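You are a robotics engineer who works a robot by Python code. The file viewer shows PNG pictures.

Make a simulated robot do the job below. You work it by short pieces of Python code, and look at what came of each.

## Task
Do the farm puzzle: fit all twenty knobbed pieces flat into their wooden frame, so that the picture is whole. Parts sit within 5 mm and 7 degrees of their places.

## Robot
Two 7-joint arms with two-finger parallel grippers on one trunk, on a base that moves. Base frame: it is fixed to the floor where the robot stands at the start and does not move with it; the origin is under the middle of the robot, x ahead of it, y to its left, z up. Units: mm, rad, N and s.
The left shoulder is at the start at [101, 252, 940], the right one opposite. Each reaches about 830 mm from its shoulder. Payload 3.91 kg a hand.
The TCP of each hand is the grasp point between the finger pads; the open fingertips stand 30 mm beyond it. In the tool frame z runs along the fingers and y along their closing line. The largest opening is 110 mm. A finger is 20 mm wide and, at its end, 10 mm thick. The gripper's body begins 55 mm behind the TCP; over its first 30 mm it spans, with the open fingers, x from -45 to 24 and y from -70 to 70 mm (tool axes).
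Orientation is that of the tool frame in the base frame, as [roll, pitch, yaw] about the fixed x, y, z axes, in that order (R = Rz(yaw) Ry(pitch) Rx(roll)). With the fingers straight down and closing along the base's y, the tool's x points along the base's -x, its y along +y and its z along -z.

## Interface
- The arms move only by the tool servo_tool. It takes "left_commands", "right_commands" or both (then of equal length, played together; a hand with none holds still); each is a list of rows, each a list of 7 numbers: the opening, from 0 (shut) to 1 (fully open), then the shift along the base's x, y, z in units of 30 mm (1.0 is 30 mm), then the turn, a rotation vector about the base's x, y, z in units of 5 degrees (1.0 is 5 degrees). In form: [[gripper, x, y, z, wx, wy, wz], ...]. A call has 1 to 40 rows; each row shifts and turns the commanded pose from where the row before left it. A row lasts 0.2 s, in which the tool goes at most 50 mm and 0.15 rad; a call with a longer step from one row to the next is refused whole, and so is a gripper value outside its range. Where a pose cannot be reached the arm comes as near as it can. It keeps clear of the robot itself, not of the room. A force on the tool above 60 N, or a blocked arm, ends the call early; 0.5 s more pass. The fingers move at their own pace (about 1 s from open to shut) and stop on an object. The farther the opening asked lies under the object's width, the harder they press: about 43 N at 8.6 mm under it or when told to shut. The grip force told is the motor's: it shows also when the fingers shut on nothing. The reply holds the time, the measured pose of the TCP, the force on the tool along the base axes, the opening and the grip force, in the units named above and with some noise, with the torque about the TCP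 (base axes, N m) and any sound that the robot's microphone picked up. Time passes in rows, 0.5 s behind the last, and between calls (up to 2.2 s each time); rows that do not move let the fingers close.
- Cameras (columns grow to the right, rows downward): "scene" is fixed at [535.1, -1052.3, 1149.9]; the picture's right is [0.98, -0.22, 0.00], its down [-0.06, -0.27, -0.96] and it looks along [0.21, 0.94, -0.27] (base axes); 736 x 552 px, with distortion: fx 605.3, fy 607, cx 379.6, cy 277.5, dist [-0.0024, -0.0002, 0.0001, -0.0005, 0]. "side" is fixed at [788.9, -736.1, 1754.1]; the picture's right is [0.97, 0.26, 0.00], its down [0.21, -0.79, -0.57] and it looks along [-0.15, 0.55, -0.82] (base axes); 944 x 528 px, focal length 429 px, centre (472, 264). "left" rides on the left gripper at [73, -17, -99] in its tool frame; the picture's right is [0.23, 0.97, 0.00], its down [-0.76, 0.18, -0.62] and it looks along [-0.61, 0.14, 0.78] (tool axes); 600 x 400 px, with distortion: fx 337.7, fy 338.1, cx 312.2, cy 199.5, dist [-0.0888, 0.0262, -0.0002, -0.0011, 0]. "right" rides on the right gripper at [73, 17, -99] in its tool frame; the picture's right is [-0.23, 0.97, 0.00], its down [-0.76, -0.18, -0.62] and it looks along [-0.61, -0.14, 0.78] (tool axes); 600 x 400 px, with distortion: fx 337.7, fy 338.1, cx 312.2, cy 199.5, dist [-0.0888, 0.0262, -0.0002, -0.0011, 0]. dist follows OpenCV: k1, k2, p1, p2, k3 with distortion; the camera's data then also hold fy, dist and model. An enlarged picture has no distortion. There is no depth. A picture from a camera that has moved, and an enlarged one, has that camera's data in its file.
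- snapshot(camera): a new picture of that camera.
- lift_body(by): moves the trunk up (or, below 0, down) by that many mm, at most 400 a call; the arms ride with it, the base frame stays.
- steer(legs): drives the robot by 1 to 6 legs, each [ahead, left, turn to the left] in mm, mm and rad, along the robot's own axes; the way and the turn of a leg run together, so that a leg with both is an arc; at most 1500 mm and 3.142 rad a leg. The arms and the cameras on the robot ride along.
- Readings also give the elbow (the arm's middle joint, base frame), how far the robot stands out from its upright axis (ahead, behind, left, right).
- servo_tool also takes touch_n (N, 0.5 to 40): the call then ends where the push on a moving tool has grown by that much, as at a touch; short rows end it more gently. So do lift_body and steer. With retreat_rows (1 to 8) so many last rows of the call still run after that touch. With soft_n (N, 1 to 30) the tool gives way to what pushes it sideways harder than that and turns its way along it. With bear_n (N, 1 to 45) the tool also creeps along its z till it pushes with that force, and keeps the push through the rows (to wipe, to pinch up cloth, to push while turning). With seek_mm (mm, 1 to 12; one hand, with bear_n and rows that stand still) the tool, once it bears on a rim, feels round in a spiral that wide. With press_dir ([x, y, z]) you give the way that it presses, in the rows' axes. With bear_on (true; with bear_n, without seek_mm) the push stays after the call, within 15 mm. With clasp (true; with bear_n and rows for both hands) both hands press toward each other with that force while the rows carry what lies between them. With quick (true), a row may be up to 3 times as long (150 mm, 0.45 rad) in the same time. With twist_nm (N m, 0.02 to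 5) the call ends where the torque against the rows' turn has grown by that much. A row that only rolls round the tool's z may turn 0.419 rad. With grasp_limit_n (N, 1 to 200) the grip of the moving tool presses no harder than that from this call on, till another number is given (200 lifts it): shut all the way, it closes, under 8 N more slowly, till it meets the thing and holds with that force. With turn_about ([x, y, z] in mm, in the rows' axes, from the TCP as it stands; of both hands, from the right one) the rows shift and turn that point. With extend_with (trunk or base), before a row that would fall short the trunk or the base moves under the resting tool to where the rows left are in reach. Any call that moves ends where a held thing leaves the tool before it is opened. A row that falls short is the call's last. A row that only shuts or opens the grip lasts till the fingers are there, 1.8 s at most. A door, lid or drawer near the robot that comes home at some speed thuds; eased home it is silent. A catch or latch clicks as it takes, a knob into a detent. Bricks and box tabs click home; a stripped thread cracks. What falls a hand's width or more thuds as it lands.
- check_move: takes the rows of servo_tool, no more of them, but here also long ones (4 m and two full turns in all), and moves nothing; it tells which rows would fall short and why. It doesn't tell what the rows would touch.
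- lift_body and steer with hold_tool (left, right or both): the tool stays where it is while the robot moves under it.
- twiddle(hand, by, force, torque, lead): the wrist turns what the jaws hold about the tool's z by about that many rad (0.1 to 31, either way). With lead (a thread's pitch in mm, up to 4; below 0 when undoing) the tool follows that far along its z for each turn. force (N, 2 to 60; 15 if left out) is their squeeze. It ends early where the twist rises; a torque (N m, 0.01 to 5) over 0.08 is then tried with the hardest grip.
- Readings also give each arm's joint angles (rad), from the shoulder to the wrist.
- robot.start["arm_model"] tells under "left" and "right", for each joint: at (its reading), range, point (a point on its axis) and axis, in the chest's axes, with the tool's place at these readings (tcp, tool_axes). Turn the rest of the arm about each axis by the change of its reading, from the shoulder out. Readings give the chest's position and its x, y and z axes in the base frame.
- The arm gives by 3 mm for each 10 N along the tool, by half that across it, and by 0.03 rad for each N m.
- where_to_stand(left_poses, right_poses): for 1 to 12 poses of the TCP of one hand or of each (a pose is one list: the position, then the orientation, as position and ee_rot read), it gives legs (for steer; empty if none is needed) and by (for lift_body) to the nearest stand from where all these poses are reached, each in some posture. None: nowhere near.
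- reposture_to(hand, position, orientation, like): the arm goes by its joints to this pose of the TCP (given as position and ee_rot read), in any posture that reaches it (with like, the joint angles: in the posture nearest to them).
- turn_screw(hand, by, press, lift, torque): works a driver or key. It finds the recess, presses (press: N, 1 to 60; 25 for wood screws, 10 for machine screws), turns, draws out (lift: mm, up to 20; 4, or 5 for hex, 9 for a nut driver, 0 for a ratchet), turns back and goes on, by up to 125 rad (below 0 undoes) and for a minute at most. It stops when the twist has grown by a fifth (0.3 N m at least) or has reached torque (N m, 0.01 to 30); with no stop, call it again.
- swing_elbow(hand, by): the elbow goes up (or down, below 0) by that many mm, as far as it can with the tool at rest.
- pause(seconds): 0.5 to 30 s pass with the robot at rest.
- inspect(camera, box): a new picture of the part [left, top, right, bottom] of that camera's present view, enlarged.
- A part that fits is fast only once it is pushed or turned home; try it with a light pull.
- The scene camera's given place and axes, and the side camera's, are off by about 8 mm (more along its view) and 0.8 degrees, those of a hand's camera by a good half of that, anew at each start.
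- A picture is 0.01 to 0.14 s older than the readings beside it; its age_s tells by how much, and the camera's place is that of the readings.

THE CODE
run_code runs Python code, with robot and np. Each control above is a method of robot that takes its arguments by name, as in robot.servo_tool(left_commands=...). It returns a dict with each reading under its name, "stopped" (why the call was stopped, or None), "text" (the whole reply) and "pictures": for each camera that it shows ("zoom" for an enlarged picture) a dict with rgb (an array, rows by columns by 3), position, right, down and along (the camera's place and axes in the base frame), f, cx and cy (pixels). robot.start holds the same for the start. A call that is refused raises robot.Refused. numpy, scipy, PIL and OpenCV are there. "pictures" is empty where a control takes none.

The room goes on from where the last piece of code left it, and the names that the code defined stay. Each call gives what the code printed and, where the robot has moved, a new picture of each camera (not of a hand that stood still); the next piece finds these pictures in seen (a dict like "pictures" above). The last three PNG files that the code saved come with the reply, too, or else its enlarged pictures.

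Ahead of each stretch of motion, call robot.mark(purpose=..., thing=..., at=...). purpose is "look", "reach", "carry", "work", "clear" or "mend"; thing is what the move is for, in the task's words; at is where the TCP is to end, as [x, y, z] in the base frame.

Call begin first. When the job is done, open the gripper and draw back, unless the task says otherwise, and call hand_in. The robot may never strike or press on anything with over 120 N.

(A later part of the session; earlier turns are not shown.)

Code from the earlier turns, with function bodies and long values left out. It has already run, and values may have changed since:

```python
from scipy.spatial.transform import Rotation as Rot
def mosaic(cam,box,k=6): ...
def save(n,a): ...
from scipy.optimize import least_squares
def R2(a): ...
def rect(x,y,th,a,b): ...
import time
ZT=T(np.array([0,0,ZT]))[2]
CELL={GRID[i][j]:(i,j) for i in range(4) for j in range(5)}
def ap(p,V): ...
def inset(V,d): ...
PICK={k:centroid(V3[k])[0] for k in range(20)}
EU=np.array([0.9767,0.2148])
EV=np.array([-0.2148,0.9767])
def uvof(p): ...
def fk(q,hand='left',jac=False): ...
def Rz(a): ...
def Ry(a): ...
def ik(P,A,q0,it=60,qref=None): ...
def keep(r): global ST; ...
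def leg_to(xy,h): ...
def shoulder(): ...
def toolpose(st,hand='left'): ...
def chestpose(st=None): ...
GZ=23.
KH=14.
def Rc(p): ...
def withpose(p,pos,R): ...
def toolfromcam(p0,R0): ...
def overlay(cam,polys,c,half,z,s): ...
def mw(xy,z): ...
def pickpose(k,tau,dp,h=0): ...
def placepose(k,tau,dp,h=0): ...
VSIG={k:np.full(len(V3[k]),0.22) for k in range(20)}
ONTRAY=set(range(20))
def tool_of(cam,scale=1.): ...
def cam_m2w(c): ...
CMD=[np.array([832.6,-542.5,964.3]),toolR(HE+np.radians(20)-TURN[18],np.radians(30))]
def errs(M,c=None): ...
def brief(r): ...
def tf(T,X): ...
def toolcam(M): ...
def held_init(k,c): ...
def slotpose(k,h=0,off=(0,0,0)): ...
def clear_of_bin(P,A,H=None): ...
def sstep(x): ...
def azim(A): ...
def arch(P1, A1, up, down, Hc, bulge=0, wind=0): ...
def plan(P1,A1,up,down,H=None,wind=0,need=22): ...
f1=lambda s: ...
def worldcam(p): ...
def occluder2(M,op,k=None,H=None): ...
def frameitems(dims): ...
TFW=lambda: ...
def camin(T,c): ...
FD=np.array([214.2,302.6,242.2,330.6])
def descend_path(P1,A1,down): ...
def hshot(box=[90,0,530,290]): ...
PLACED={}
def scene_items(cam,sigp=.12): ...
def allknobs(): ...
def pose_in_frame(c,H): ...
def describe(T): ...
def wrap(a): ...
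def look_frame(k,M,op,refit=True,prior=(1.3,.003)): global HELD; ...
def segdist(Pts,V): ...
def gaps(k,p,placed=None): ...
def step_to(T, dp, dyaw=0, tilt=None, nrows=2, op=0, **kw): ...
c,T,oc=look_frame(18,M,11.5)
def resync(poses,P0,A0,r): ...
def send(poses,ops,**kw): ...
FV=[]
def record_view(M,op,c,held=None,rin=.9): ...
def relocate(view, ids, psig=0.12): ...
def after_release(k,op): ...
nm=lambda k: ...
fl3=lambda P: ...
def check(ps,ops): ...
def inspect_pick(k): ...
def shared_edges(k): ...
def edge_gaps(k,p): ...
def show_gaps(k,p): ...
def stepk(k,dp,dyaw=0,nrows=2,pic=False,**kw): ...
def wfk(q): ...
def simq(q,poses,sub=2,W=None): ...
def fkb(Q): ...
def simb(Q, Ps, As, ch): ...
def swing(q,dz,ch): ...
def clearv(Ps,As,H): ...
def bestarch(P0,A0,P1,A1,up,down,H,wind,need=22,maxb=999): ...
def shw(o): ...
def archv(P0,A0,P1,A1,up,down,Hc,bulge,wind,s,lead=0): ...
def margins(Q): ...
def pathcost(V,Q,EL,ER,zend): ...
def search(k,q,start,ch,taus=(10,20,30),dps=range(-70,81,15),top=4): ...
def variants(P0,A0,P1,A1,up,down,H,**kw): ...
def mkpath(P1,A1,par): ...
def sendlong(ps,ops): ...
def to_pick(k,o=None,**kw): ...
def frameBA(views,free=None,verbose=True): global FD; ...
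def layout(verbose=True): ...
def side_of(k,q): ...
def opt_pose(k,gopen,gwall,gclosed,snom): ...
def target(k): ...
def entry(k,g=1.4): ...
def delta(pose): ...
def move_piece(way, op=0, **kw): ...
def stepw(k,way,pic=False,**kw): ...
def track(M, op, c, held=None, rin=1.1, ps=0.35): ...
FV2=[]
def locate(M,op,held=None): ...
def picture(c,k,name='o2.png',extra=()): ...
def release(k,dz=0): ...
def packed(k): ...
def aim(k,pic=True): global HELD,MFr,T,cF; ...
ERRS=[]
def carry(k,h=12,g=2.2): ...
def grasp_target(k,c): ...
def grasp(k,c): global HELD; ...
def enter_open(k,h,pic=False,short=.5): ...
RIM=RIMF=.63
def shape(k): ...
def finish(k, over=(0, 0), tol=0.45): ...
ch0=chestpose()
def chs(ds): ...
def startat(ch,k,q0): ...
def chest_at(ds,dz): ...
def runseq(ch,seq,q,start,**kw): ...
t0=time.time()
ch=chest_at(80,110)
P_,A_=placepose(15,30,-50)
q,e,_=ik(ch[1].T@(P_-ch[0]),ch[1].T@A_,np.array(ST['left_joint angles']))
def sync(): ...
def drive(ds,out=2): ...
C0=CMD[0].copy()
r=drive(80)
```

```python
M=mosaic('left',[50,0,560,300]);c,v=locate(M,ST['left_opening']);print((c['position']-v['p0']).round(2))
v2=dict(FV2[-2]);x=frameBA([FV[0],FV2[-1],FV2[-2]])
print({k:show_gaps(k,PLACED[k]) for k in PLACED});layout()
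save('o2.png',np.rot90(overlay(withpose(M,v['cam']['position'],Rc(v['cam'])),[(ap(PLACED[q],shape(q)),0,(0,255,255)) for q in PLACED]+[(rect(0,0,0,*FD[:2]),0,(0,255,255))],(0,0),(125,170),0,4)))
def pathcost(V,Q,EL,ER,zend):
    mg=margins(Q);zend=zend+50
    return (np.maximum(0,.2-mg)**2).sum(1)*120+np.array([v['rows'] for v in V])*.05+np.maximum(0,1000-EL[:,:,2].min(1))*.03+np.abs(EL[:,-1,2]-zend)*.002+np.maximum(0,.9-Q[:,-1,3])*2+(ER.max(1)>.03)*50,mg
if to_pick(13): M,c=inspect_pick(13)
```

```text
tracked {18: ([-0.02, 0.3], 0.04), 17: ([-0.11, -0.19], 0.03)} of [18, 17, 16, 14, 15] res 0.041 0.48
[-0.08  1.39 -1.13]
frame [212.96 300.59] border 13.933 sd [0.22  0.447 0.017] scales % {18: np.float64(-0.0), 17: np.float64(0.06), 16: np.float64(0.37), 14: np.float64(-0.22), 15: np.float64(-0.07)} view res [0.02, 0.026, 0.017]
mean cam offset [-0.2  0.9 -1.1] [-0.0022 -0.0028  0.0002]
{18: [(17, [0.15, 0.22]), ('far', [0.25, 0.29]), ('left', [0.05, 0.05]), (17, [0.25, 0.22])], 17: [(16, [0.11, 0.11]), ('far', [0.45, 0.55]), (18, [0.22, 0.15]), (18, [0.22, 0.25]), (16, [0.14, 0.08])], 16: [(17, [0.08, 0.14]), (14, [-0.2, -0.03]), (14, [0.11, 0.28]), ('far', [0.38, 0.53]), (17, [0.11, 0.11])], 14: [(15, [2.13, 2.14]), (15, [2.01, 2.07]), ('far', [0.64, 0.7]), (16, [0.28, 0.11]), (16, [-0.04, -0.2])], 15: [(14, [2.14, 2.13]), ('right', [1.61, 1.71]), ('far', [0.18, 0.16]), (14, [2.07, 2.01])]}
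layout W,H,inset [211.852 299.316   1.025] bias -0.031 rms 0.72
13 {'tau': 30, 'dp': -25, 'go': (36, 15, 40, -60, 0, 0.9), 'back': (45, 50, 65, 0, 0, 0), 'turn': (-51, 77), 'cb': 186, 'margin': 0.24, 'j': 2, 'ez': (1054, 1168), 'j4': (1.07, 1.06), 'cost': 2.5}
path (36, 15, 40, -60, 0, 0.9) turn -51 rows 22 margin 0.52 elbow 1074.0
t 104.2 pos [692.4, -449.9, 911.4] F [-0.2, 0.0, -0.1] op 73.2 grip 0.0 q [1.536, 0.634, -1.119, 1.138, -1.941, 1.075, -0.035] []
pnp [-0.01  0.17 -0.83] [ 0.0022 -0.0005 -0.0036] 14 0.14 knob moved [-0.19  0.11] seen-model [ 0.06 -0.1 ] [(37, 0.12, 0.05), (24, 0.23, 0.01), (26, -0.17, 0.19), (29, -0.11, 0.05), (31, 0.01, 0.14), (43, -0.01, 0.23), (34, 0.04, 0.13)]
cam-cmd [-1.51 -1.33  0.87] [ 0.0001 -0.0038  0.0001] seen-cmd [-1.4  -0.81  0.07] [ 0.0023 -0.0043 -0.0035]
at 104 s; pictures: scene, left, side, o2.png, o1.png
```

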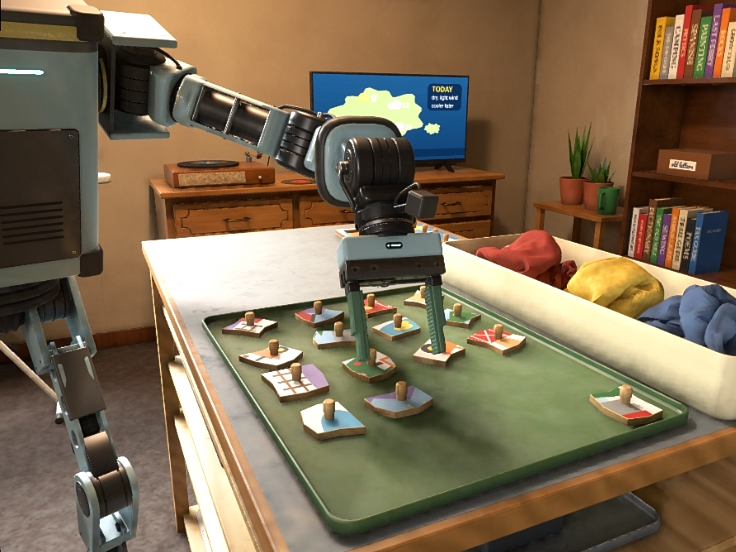

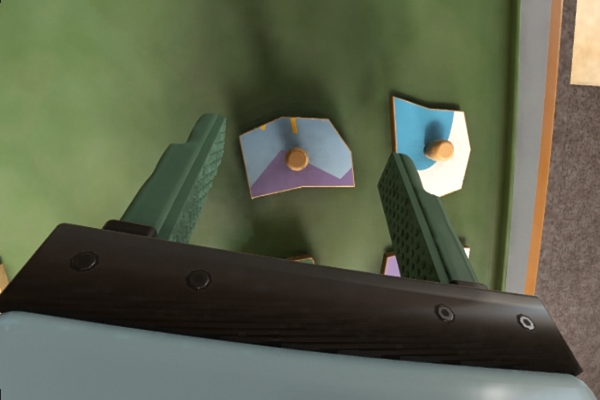

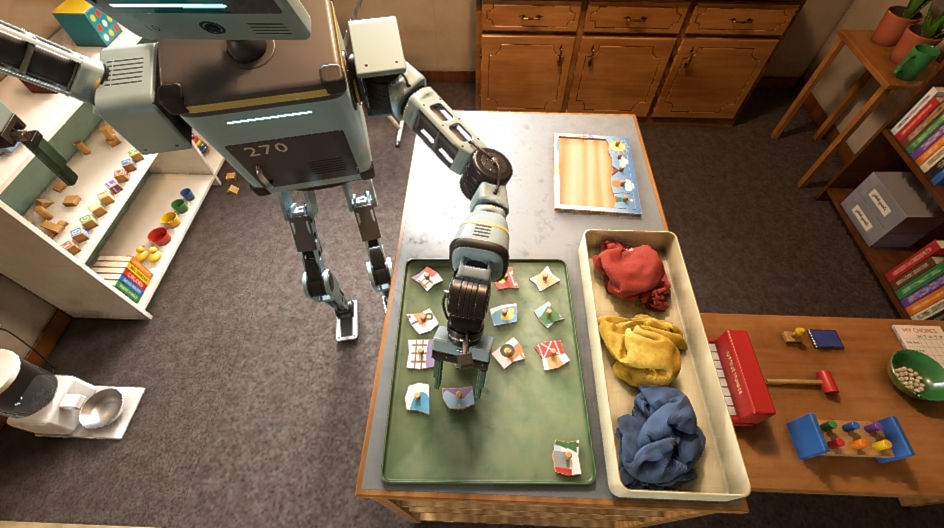

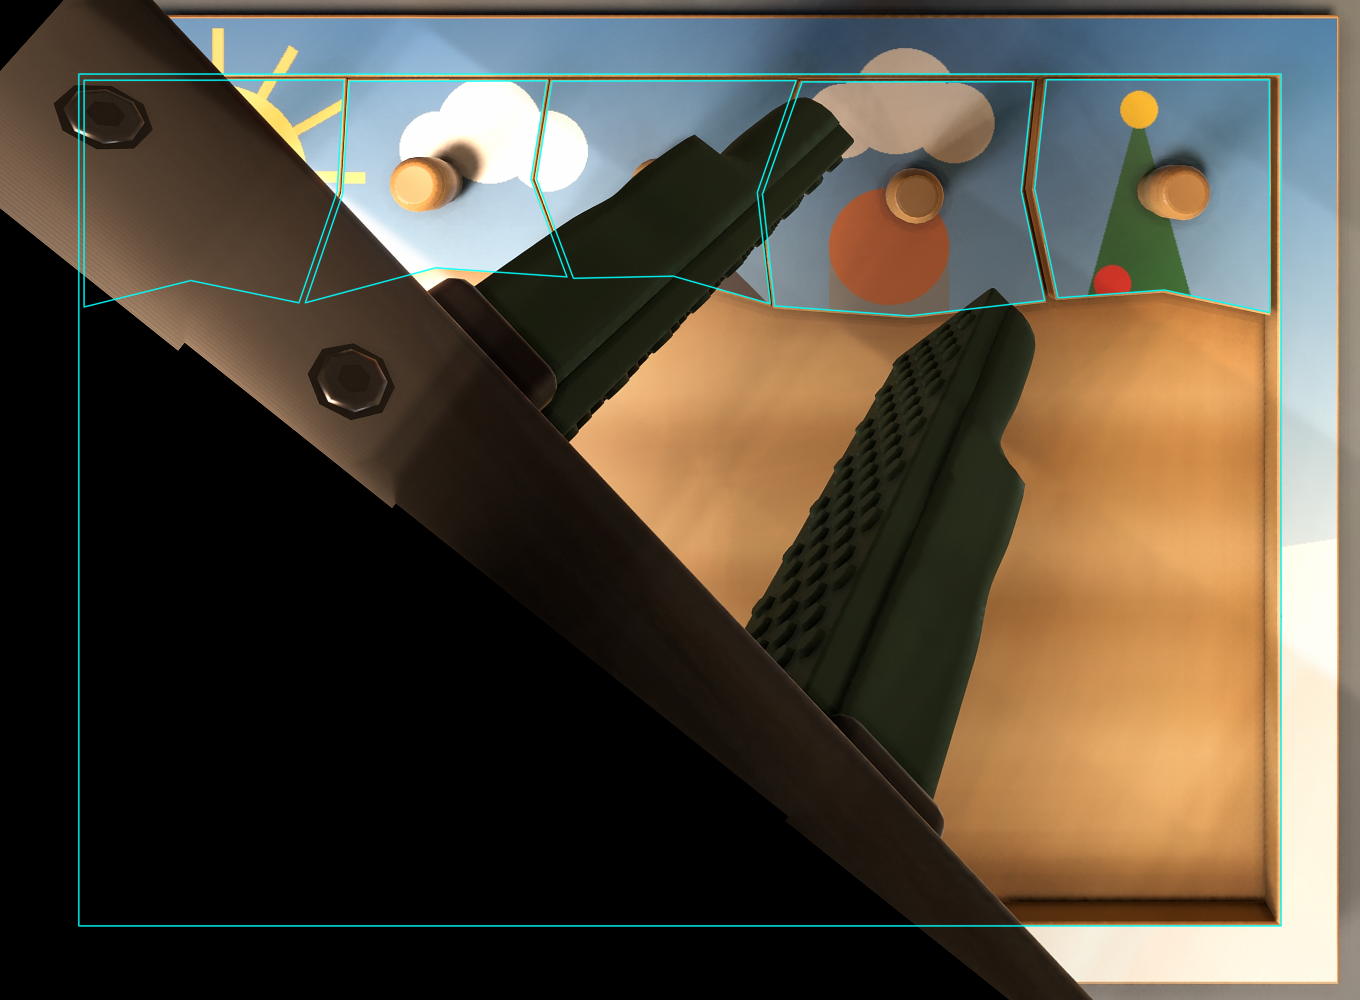

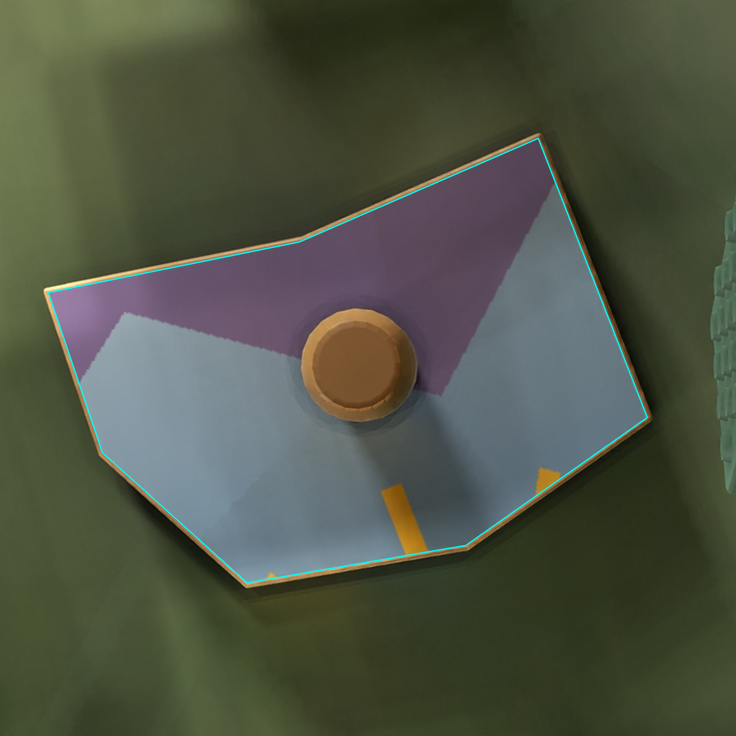

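```python
def diag_gaps(k,p):
    V=ap(p,inset(shape(k),-RIM));i,j=CELL[k];o=[]
    for q,pq in PLACED.items():
        if abs(CELL[q][0]-i)==1 and abs(CELL[q][1]-j)==1:
            W=ap(pq,inset(shape(q),-RIM));o.append(min(segdist(V,W).min(),segdist(W,V).min()))
    return np.array(o)
def is_closed(k):
    sd_={side_of(k,q) for q,_,_ in edge_gaps(k,packed(k))};return ('far' in sd_ and 'near' in sd_),('left' in sd_ and 'right' in sd_)
def entry(k,g=1.4):
    nom=packed(k);ca,cb=is_closed(k)
    def f(p):
        r=[]
        for q,gg,_ in edge_gaps(k,p):
            s=side_of(k,q);cl=ca if s in('far','near') else cb
            r.append(np.exp(-(gg-.9)/.5)*2 if cl else np.maximum(0,g-gg)/.2)
        r.append(np.maximum(0,min(g,1.3)-diag_gaps(k,p))/.3)
        return np.concatenate(r+[(p-nom)/np.array([2,2,.002])])
    return least_squares(f,nom-[.5*(not ca),.5*(not cb),0],x_scale=[1,1,.02]).x
def mingap(k):
    p,_=describe(T);return min(gaps(k,p[[0,1,3]]).values())
def enter_open(k,h,short=.35):
    e=ERRS[-1];dev=np.r_[e[1:3]-BIAS[:2],0]*.6   # most of the standing error goes away with the next move
    de=delta(entry(k,1.7))+dev;df=delta(target(k))+dev;df[:2]-=short;z=lambda hh:hh-h
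    way=[((de[0],de[1],z(9.7)),df[2]*.5),((de[0],de[1],z(6.3)),df[2]),(((de[0]+df[0])/2,(de[1]+df[1])/2,z(3.8)),df[2]),((df[0],df[1],z(2.2)),df[2])]
    return stepw(k,way,touch_n=5)
BIAS=np.array([0.,.2,.8])
def grasp_target(k,c):
    Pt,At=tool_of(cam_m2w(c));K=mw(PICK[k],ZT)+[0,0,KH];e=(Pt+At[:,2]*GZ)-(CMD[0]+CMD[1][:,2]*GZ)
    return K-CMD[1][:,2]*GZ-e*[.4,.4,.6]-[0,0,.7]
def fetch(k,c,g=2.2):
    if not grasp(k,c): print('GRASP?');return None
    layout(False)
    if not carry(k,g=g): print('CARRY?');return None
    return aim(k)
def place_open(k,h,over=(.25,.1)):
    if mingap(k)<-.3 or not 9.3<h<16: print('CHECK HOVER');return None
    err,h,tl=enter_open(k,h)
    if h>5: print('BLOCKED?');return None
    return finish(k,over=over)
ZB=np.array([0.,-.2,-.8])
out=fetch(13,c)
if out: print('entry',show_gaps(13,entry(13,1.7)));cw=place_open(13,out[1])
```

```text
t 106.4 pos [693.9, -449.2, 864.0] F [0.1, -0.5, 1.0] op 11.5 grip 42.9 q [1.473, 0.6, -1.127, 1.061, -1.948, 0.988, -0.082] []
held d [0.04 0.19 2.04] [-0.0004 -0.0021  0.0002] edges [1, 2, 3, 4, 5, 6] res 0.038 0.16 sd [0.031 0.029 0.133 0.004 0.004 0.002]
knob in tool [ 0.85 -0.02 21.14]
path (45, 42, 65, 0, 0, 0.9) turn 77 rows 27 margin 0.23 elbow 1062.0
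t 112.5 pos [910.4, 431.6, 876.8] F [-0.2, 0.0, -0.6] op 11.5 grip 42.9 q [2.0, 2.234, -2.068, 1.08, -1.127, 0.665, -0.457] []
held d [-0.01 -0.02 -0.07] [-0.0006 -0.0012 -0.0003] edges [1, 2, 3, 4, 5, 6] res 0.015 0.04 sd [0.031 0.026 0.096 0.004 0.004 0.002]
tracked {16: ([0.15, -0.0], -0.33)} of [18, 17, 16, 14] res 0.048 0.62
to target [1.51 0.68] 0.11 h 9.59 tilt [-0.0043  0.0006] gaps {'left': 0.77, 18: 1.45, 17: 1.3} act-cmd [ 1.11  1.59 -1.54] -0.08
entry [(18, [1.71, 1.68]), (18, [2.38, 2.33]), ('left', [1.69, 1.69])]
t 113.6 pos [911.3, 431.7, 869.8] F [0.7, 0.1, 0.2] op 11.5 grip 43.5 q [2.023, 2.229, -2.086, 1.061, -1.122, 0.665, -0.473] []
held d [-0.01 -0.   -0.02] [-0.0005 -0.0006  0.0001] edges [1, 2, 3, 4, 5, 6] res 0.014 0.03 sd [0.031 0.026 0.096 0.004 0.004 0.002]
tracked {} of [18, 17, 16, 14] res 0.018 0.11
to target [0.59 0.08] 0.13 h 3.51 tilt [-0.0038  0.0009] gaps {'left': 0.15, 18: 0.65, 17: 0.55} act-cmd [ 0.19  1.04 -0.21] -0.23
cmd [ 1.82  1.16 -7.39] 0.11 act [ 0.91  0.61 -6.09] -0.03
t 114.5 pos [911.0, 431.2, 867.8] F [0.5, -1.1, 0.6] op 11.5 grip 42.1 q [2.035, 2.225, -2.098, 1.052, -1.121, 0.661, -0.478] []
held d [-0.01 -0.   -0.  ] [-0.0004 -0.0004  0.0001] edges [1, 2, 3, 4, 5, 6] res 0.015 0.04 sd [0.031 0.026 0.096 0.004 0.004 0.002]
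tracked {} of [18, 17, 16, 14] res 0.018 0.12
to target [ 0.   -0.05] 0.04 h 0.79 tilt [-0.004   0.0021] gaps {'left': 0.06, 18: 0.11, 17: 0.06} act-cmd [0.17 1.18 0.64] -0.28
cmd [ 0.67  0.   -3.56] 0.13 act [ 0.65  0.12 -2.71] 0.08
t 115.2 pos [912.2, 432.2, 867.8] F [-0.5, -0.9, -0.5] op 26.4 grip 0.1 q [2.03, 2.224, -2.1, 1.052, -1.121, 0.658, -0.466] []
tracked {} of [18, 17, 16, 14, 13] res 0.021 0.12
released 13 off nominal [0.73 0.33] -0.08 [(18, [0.25, 0.21]), (18, [0.2, 0.14]), ('left', [0.08, 0.03])]
at 115 s; pictures: scene, left, side, o2.png, o3.png
```

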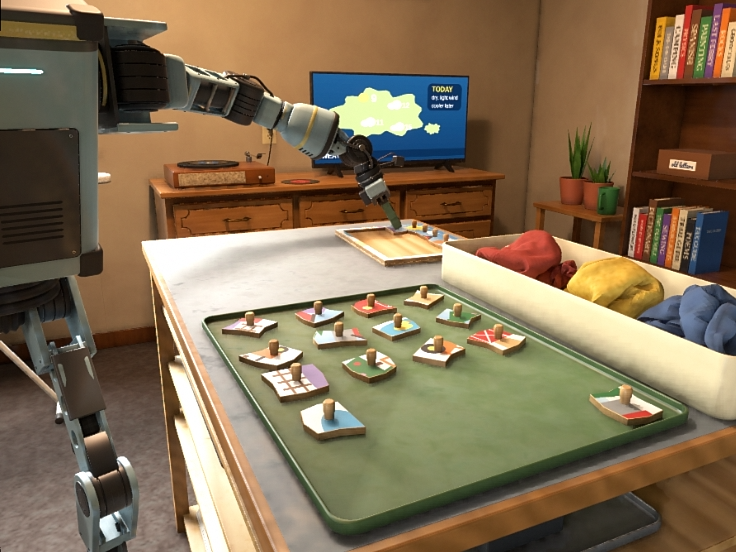

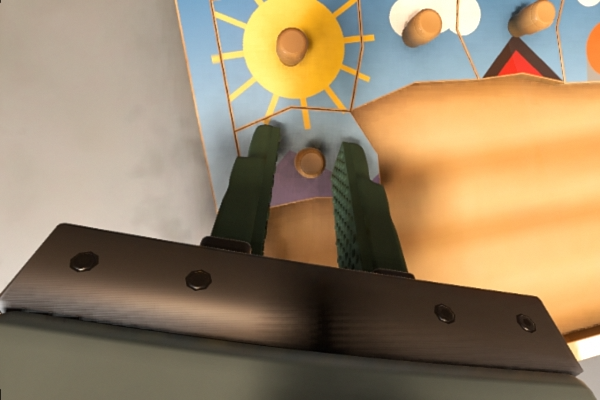

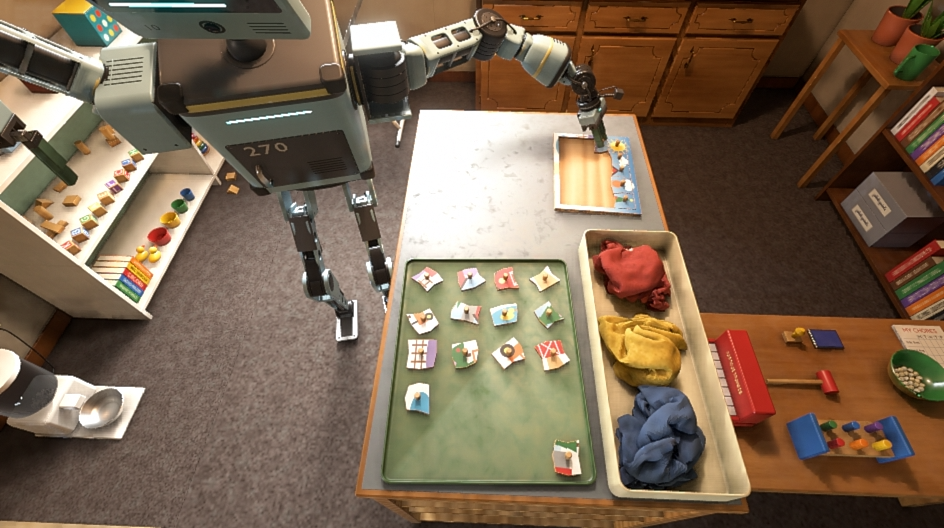

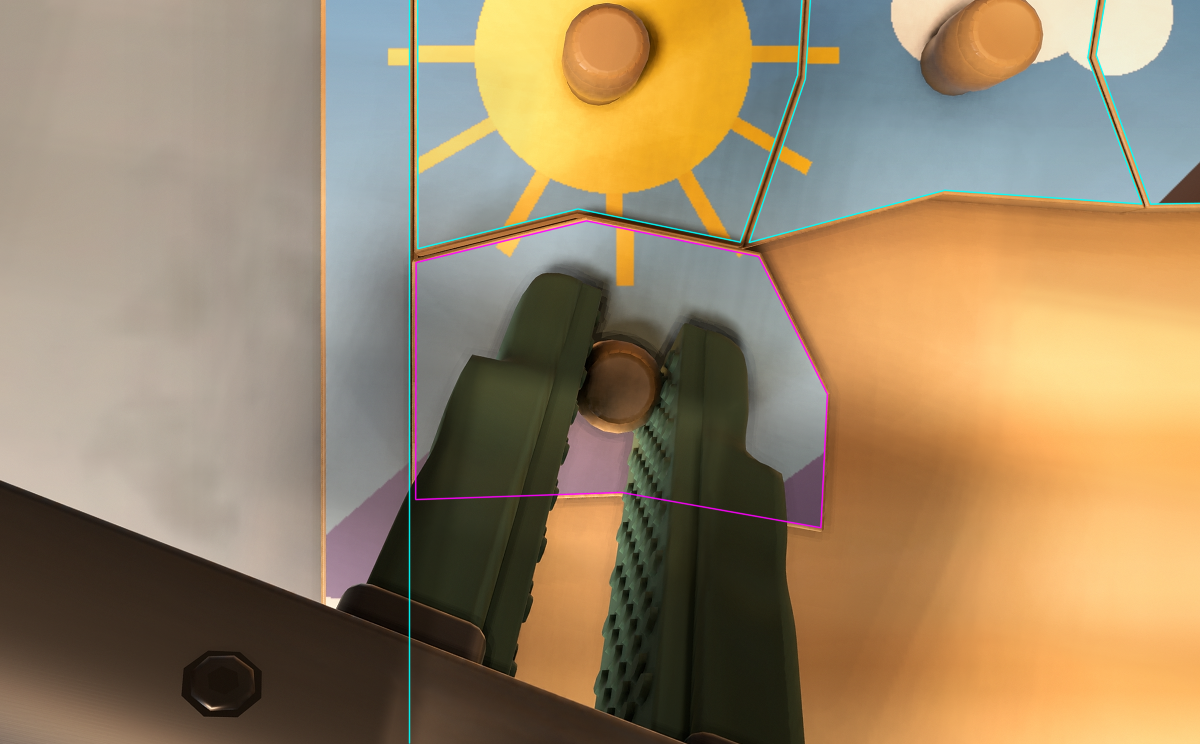

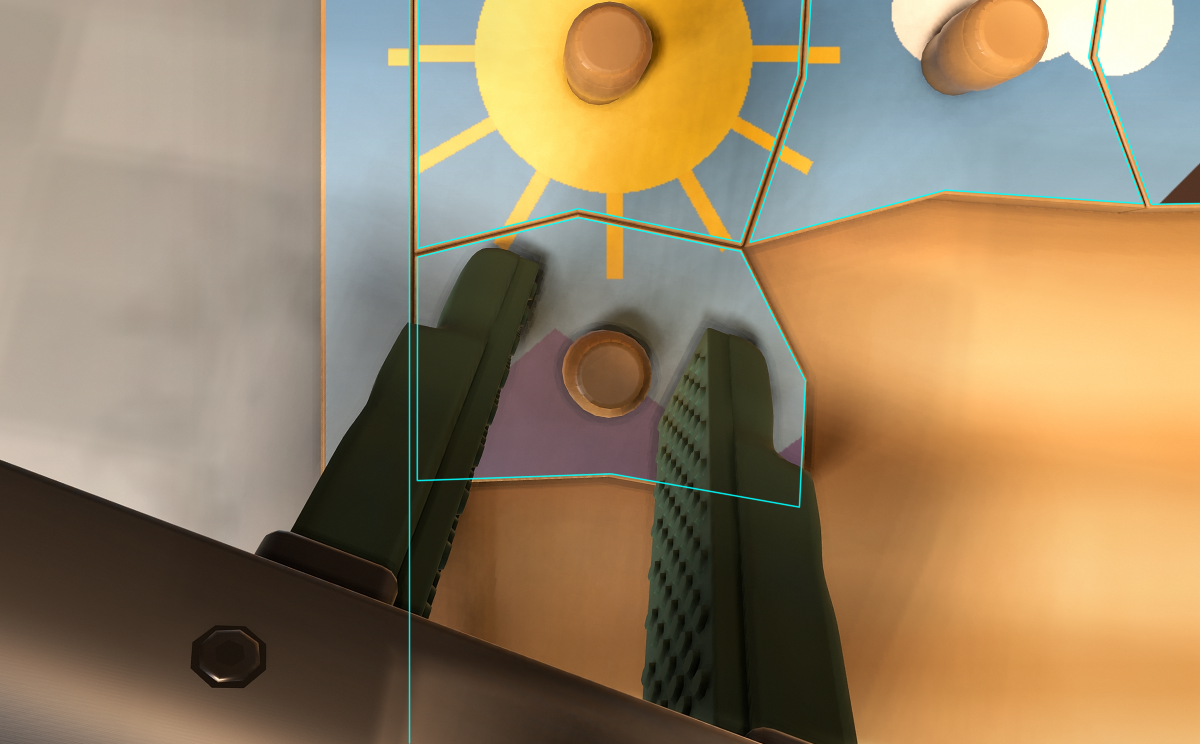

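```python
ZB=np.array([-.3,-1.,.7]);BIAS=np.array([.3,1.,0])
def grasp_target(k,c):
    Pt,At=tool_of(cam_m2w(c));K=mw(PICK[k],ZT)+[0,0,KH];e=(Pt+At[:,2]*GZ)-(CMD[0]+CMD[1][:,2]*GZ)
    return K-CMD[1][:,2]*GZ-e*[.4,.4,.6]+[0,0,.8]
def good_outline(k): return (VSIG[k]<.1).sum()>=len(VSIG[k])-1
def do_open(k,over=(.25,.1),**kw):
    global M,c,cw
    if not to_pick(k,**kw): return False
    M,c=inspect_pick(k)
    if not good_outline(k): print('OUTLINE?');return False
    out=fetch(k,c)
    if not out: return False
    cw=place_open(k,out[1],over);return cw is not None
do_open(1)
```

```text
1 {'tau': 30, 'dp': -40, 'go': (36, 15, 15, -60, 0, 0), 'back': (45, 50, 15, 0, 0, 0), 'turn': (-80, 65), 'cb': 170, 'margin': 0.23, 'j': 4, 'ez': (1159, 1161), 'j4': (2.18, 1.11), 'cost': 1.88}
path (36, 15, 15, -60, 0, 0) turn -80 rows 19 margin 0.26 elbow 1158.0
t 119.5 pos [639.8, -151.7, 915.5] F [-0.2, -0.2, -0.3] op 73.2 grip 0.0 q [1.546, 1.581, -1.527, 2.244, -1.939, 0.775, 0.26] []
pnp [0.88 0.58 0.78] [0.0003 0.006  0.0001] 29 0.135 knob moved [ 0.11 -0.1 ] seen-model [ 0.02 -0.1 ] [(27, -0.5, 0.02), (32, 0.02, 0.0), (31, 0.06, 0.04), (38, -0.33, 0.05), (40, -0.14, 0.12), (27, -0.06, -0.0), (24, 0.09, -0.04), (16, -0.41, 0.04)]
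cam-cmd [-0.56 -1.45  3.05] [ 0.0017 -0.0038  0.0004] seen-cmd [-0.45 -0.83  3.93] [0.002  0.0022 0.0005]
t 121.8 pos [642.1, -148.6, 865.6] F [0.2, -0.2, -0.1] op 11.5 grip 43.0 q [1.45, 1.534, -1.585, 2.176, -2.072, 0.654, 0.311] []
held d [-0.22 -2.91  0.78] [-0.0006  0.0001  0.0005] edges [1, 2, 3, 4, 5, 7] res 0.012 0.02 sd [0.035 0.031 0.107 0.003 0.004 0.001]
knob in tool [ 2.91  0.1  23.77]
path (45, 42, 15, 0, 0, 0) turn 65 rows 19 margin 0.24 elbow 1162.0
t 126.3 pos [915.6, 371.8, 881.1] F [0.8, 0.1, 0.1] op 11.5 grip 43.2 q [1.972, 2.203, -2.039, 1.154, -1.038, 0.707, -0.674] []
held d [ 0.02  0.04 -0.  ] [-0.0005 -0.0003 -0.0005] edges [1, 2, 3, 4, 5, 7] res 0.009 0.02 sd [0.035 0.03  0.087 0.003 0.004 0.001]
tracked {13: ([0.03, -0.13], 0.01)} of [18, 17, 16, 14, 13] res 0.031 0.18
to target [3.39 2.59] -0.12 h 12.54 tilt [-0.005  -0.0019] gaps {18: 4.74, 17: 3.24, 16: 3.22, 13: 0.87} act-cmd [-0.58  1.66 -0.16] 0.11
t 127.4 pos [918.0, 377.2, 871.7] F [-0.6, -0.3, 0.9] op 11.5 grip 42.6 q [2.014, 2.189, -2.073, 1.11, -1.025, 0.712, -0.709] []
held d [-0.  0.  0.] [-0.0002 -0.0003 -0.0005] edges [1, 2, 3, 4, 5, 7] res 0.009 0.01 sd [0.035 0.03  0.087 0.003 0.004 0.001]
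tracked {17: ([0.28, 0.04], -0.04), 16: ([0.21, -0.0], -0.22)} of [18, 17, 16, 14, 13] res 0.026 0.16
to target [0.02 0.15] 0.0 h 3.85 tilt [-0.0054 -0.0001] gaps {18: 0.49, 17: 0.09, 16: 0.11, 13: 0.22} act-cmd [0.53 1.51 1.49] 0.16
cmd [  2.52   2.64 -10.34] -0.12 act [ 3.62  2.49 -8.68] -0.09
t 128.1 pos [917.4, 376.3, 867.3] F [-2.6, 0.6, 2.9] op 11.5 grip 43.1 q [2.026, 2.183, -2.087, 1.1, -1.021, 0.71, -0.714] []
held d [-0.    0.01 -0.  ] [-0.0003 -0.0002 -0.0001] edges [1, 2, 3, 4, 5, 7] res 0.009 0.01 sd [0.035 0.03  0.087 0.003 0.004 0.001]
tracked {} of [18, 17, 16, 14, 13] res 0.032 0.18
to target [-0.04 -0.01] 0.01 h 0.31 tilt [-0.0045 -0.0013] gaps {18: 0.25, 17: 0.05, 16: 0.11, 13: 0.06} act-cmd [0.37 1.51 1.85] 0.17
cmd [ 0.22  0.2  -3.9 ] 0.0 act [ 0.05  0.21 -3.54] 0.01
t 129.1 pos [917.4, 376.2, 867.4] F [-0.5, 0.3, -0.5] op 25.1 grip 0.1 q [2.023, 2.185, -2.086, 1.105, -1.023, 0.707, -0.712] []
tracked {} of [18, 17, 16, 14, 13, 1] res 0.034 0.17
released 1 off nominal [0.79 0.98] -0.11 [(17, [0.16, 0.18]), (17, [0.21, 0.09]), (13, [0.23, 0.11]), (13, [-0.01, 0.0])]
at 129 s; pictures: scene, left, side, o1.png, o2.png, o3.png
```

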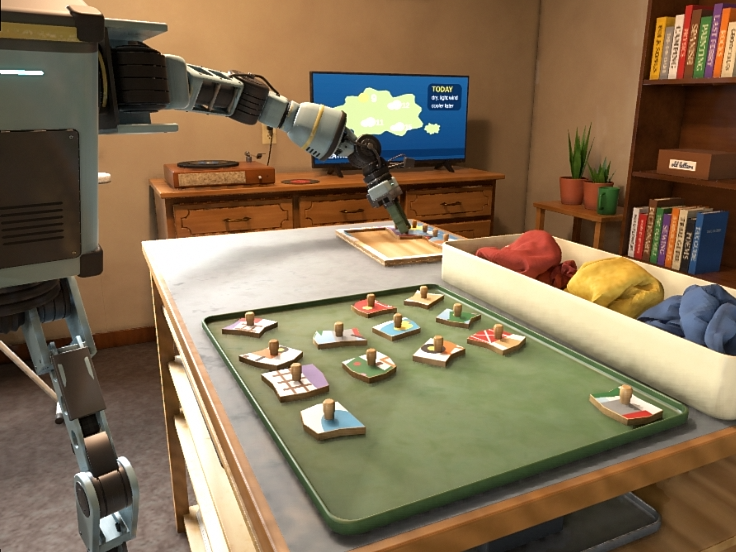

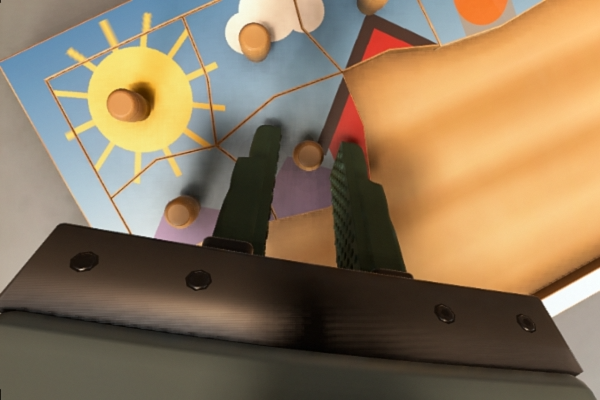

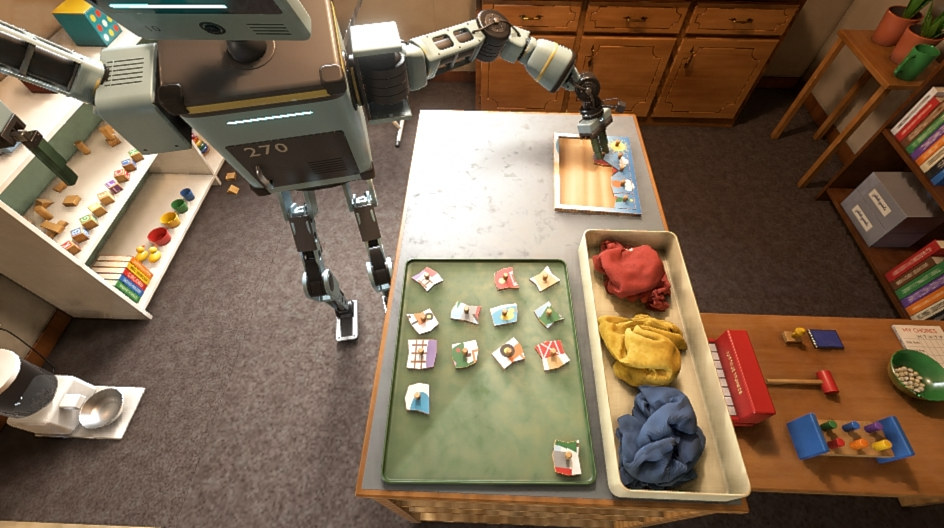

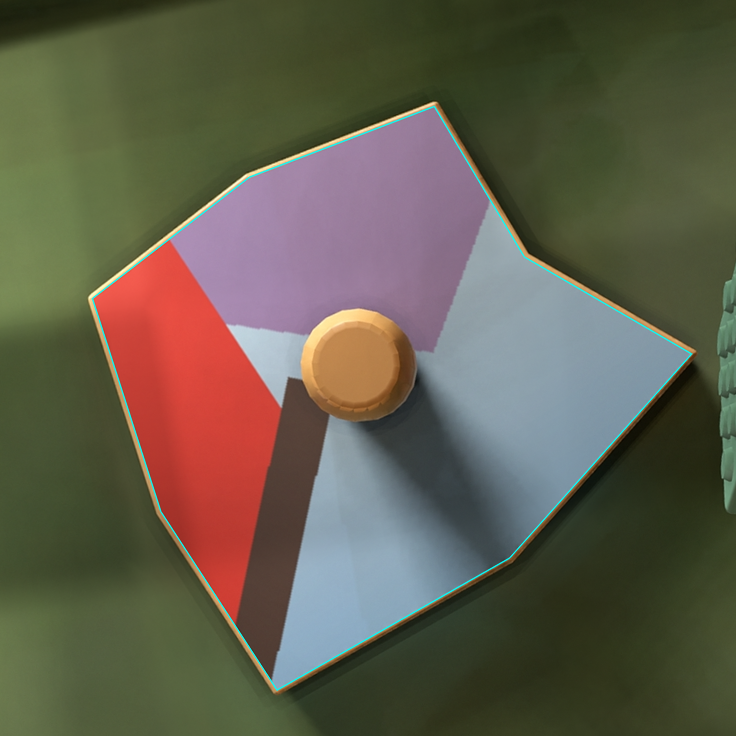

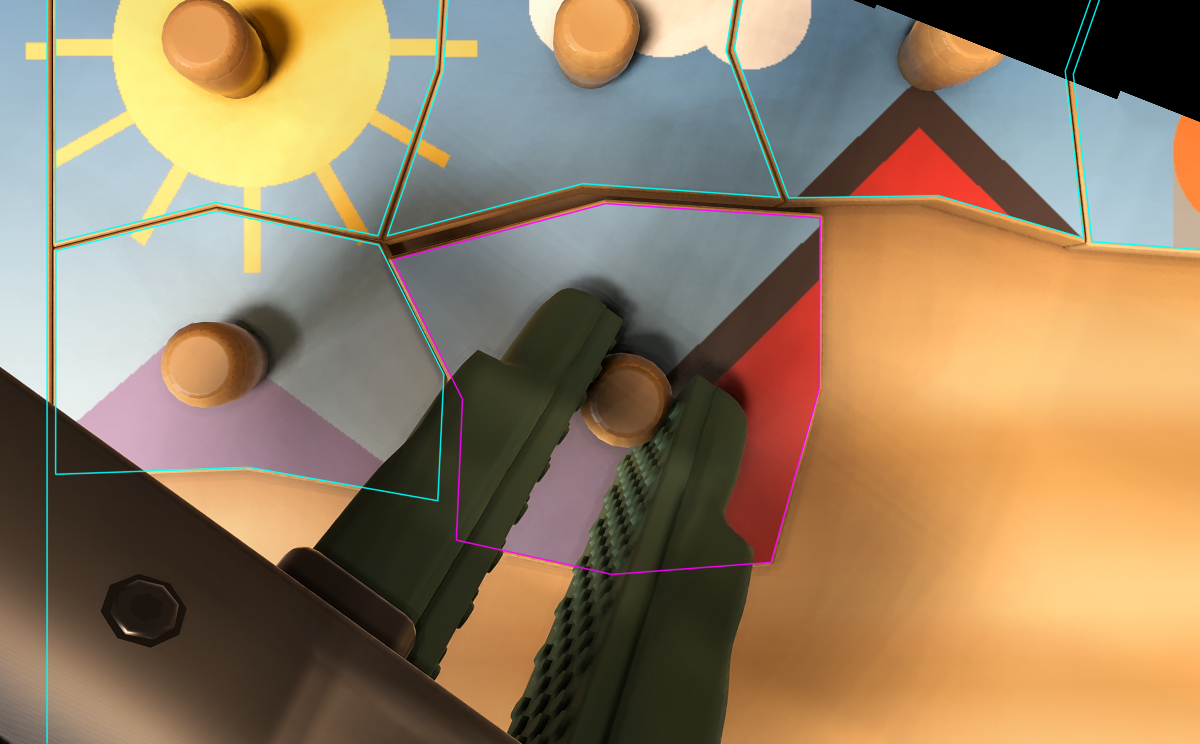

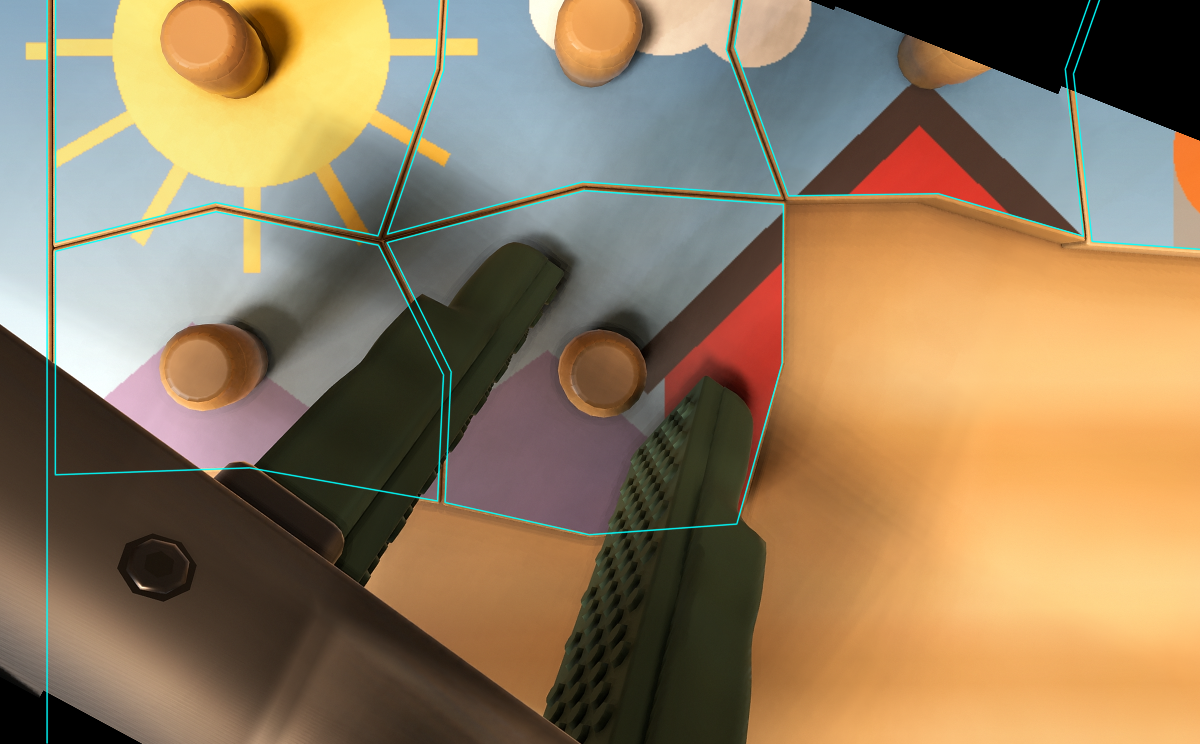

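```python
print(sorted(PLACED),sorted(ONTRAY),ST['clock'],ST['left_opening'],CMD[0].round(1),ST['left_position'])
errs(robot.snapshot(camera='left')['pictures']['left'])
ZB=np.array([-.1,-1.3,.4]);BIAS=np.array([.3,1.3,0])
if len(PLACED)==7 and 2 in ONTRAY and ST['left_opening']>20: print(do_open(2))
```

```text
[1, 13, 14, 15, 16, 17, 18] [0, 2, 3, 4, 5, 6, 7, 8, 9, 10, 11, 12, 19] 129.1 25.1 [918.1 374.9 865.3] [917.4, 376.2, 867.4]
cam-cmd [-1.02  1.56  1.58] [0.0041 0.0004 0.0032]
2 {'tau': 30, 'dp': 20, 'go': (36, 15, 15, 0, 0, 0), 'back': (45, 50, 15, 40, 0, 0), 'turn': (-101, 161), 'cb': 57, 'margin': 0.28, 'j': 2, 'ez': (1161, 1181), 'j4': (1.65, 1.45), 'cost': 1.99}
path (36, 15, 15, 0, 0, 0) turn -101 rows 17 margin 0.31 elbow 1157.0
t 133.0 pos [736.6, -134.7, 910.4] F [-0.6, 0.2, 0.2] op 74.3 grip 0.0 q [1.857, 1.51, -1.785, 1.703, -1.119, 0.997, -1.157] []
pnp [-0.41 -0.05  0.04] [-0.0065 -0.0004 -0.0005] 21 0.166 knob moved [-0.49 -0.32] seen-model [-0.22 -0.06] [(28, -0.04, -0.01), (29, -0.0, 0.07), (26, 0.04, 0.05), (28, 0.16, -0.6), (23, 0.04, -0.7), (38, -0.08, -0.35), (34, -0.06, -0.12), (26, 0.09, -0.07)]
cam-cmd [-0.28 -0.26 -0.48] [ 0.0033  0.0002 -0.002 ] seen-cmd [-0.63 -1.14 -0.59] [-0.0033 -0.0002 -0.0025]
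t 135.0 pos [736.4, -133.1, 867.5] F [0.1, -0.7, 0.2] op 11.6 grip 42.6 q [1.766, 1.466, -1.819, 1.649, -1.086, 0.892, -1.234] []
held d [-0.59 -1.03 -1.54] [0.0002 0.0007 0.0017] edges [0, 1, 2, 3, 4, 5, 6] res 0.033 0.26 sd [0.028 0.027 0.117 0.004 0.004 0.001]
knob in tool [ 0.24 -0.19 24.92]
path (45, 42, 15, 40, 0, 0) turn 160 rows 26 margin 0.27 elbow 1164.0
t 140.8 pos [925.8, 303.9, 881.4] F [-0.1, -0.1, -1.2] op 11.6 grip 43.4 q [1.888, 2.047, -1.97, 1.48, -2.077, 0.935, 1.374] []
held d [ 0.06  0.06 -0.03] [-0.0008  0.0001 -0.0002] edges [0, 1, 2, 3, 4, 5, 6] res 0.034 0.27 sd [0.028 0.027 0.092 0.004 0.004 0.001]
tracked {17: ([-0.14, -0.11], 0.04), 16: ([-0.16, -0.09], 0.15), 14: ([-0.04, -0.16], 0.04), 15: ([-0.0, -0.27], -0.02), 13: ([-0.13, 0.05], 0.08), 1: ([-0.11, -0.21], 0.2)} of [17, 16, 14, 15, 13, 1] res 0.04 0.19
to target [1.6  1.61] 0.08 h 11.92 tilt [-0.0064 -0.0101] gaps {17: 3.03, 16: 1.18, 14: 0.7, 1: 1.6} act-cmd [ 1.49  1.68 -0.44] -0.07
t 142.1 pos [927.6, 305.3, 872.9] F [0.8, -1.1, -0.1] op 11.6 grip 43.3 q [1.89, 2.033, -2.005, 1.459, -2.077, 0.906, 1.386] []
held d [-0.   -0.   -0.01] [-0.0007  0.0004  0.    ] edges [0, 1, 2, 3, 4, 5, 6] res 0.034 0.27 sd [0.028 0.027 0.092 0.004 0.004 0.001]
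tracked {14: ([0.27, -0.06], -0.35), 13: ([-0.11, 0.16], -0.0), 1: ([-0.08, 0.14], -0.0)} of [17, 16, 14, 15, 13, 1] res 0.033 0.21
to target [0.57 0.75] 0.1 h 2.85 tilt [-0.0062 -0.0104] gaps {17: 1.7, 16: 0.43, 14: 0.4, 1: 0.72} act-cmd [0.57 1.18 0.22] -0.16
cmd [ 1.97  1.49 -9.72] 0.08 act [ 1.05  0.99 -9.07] -0.01
t 142.8 pos [928.7, 306.2, 871.6] F [-0.4, -1.7, 1.4] op 11.6 grip 43.3 q [1.892, 2.028, -2.012, 1.45, -2.073, 0.901, 1.391] []
held d [-0.    0.   -0.01] [-0.0006  0.0004 -0.0001] edges [0, 1, 2, 3, 4, 5, 6] res 0.033 0.27 sd [0.028 0.027 0.092 0.004 0.004 0.001]
tracked {1: ([-0.02, 0.28], 0.18)} of [17, 16, 14, 15, 13, 1] res 0.031 0.24
to target [0.25 0.07] -0.29 h 1.22 tilt [-0.0065 -0.0096] gaps {17: 0.68, 16: 0.26, 14: 0.33, 1: 0.04} act-cmd [0.33 1.46 1.49] 0.19
cmd [ 0.66  0.68 -2.9 ] 0.1 act [ 0.42  0.95 -1.64] 0.45
t 143.4 pos [928.8, 306.4, 871.2] F [-0.5, 0.8, 3.9] op 11.6 grip 43.0 q [1.894, 2.026, -2.014, 1.447, -2.07, 0.897, 1.389] []
t 144.5 pos [929.1, 306.9, 870.2] F [0.3, -0.5, 0.0] op 26.5 grip 0.0 q [1.892, 2.026, -2.014, 1.447, -2.07, 0.897, 1.391] []
tracked {2: ([0.13, 0.03], -0.4)} of [17, 16, 14, 15, 13, 1, 2] res 0.037 0.3
released 2 off nominal [0.75 1.69] -0.05 [(16, [0.25, 0.21]), (16, [0.23, 0.19]), (1, [0.58, -0.01]), (1, [0.31, 0.18])]
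True
at 144 s; pictures: scene, left, side, o1.png, o2.png, o3.png
```

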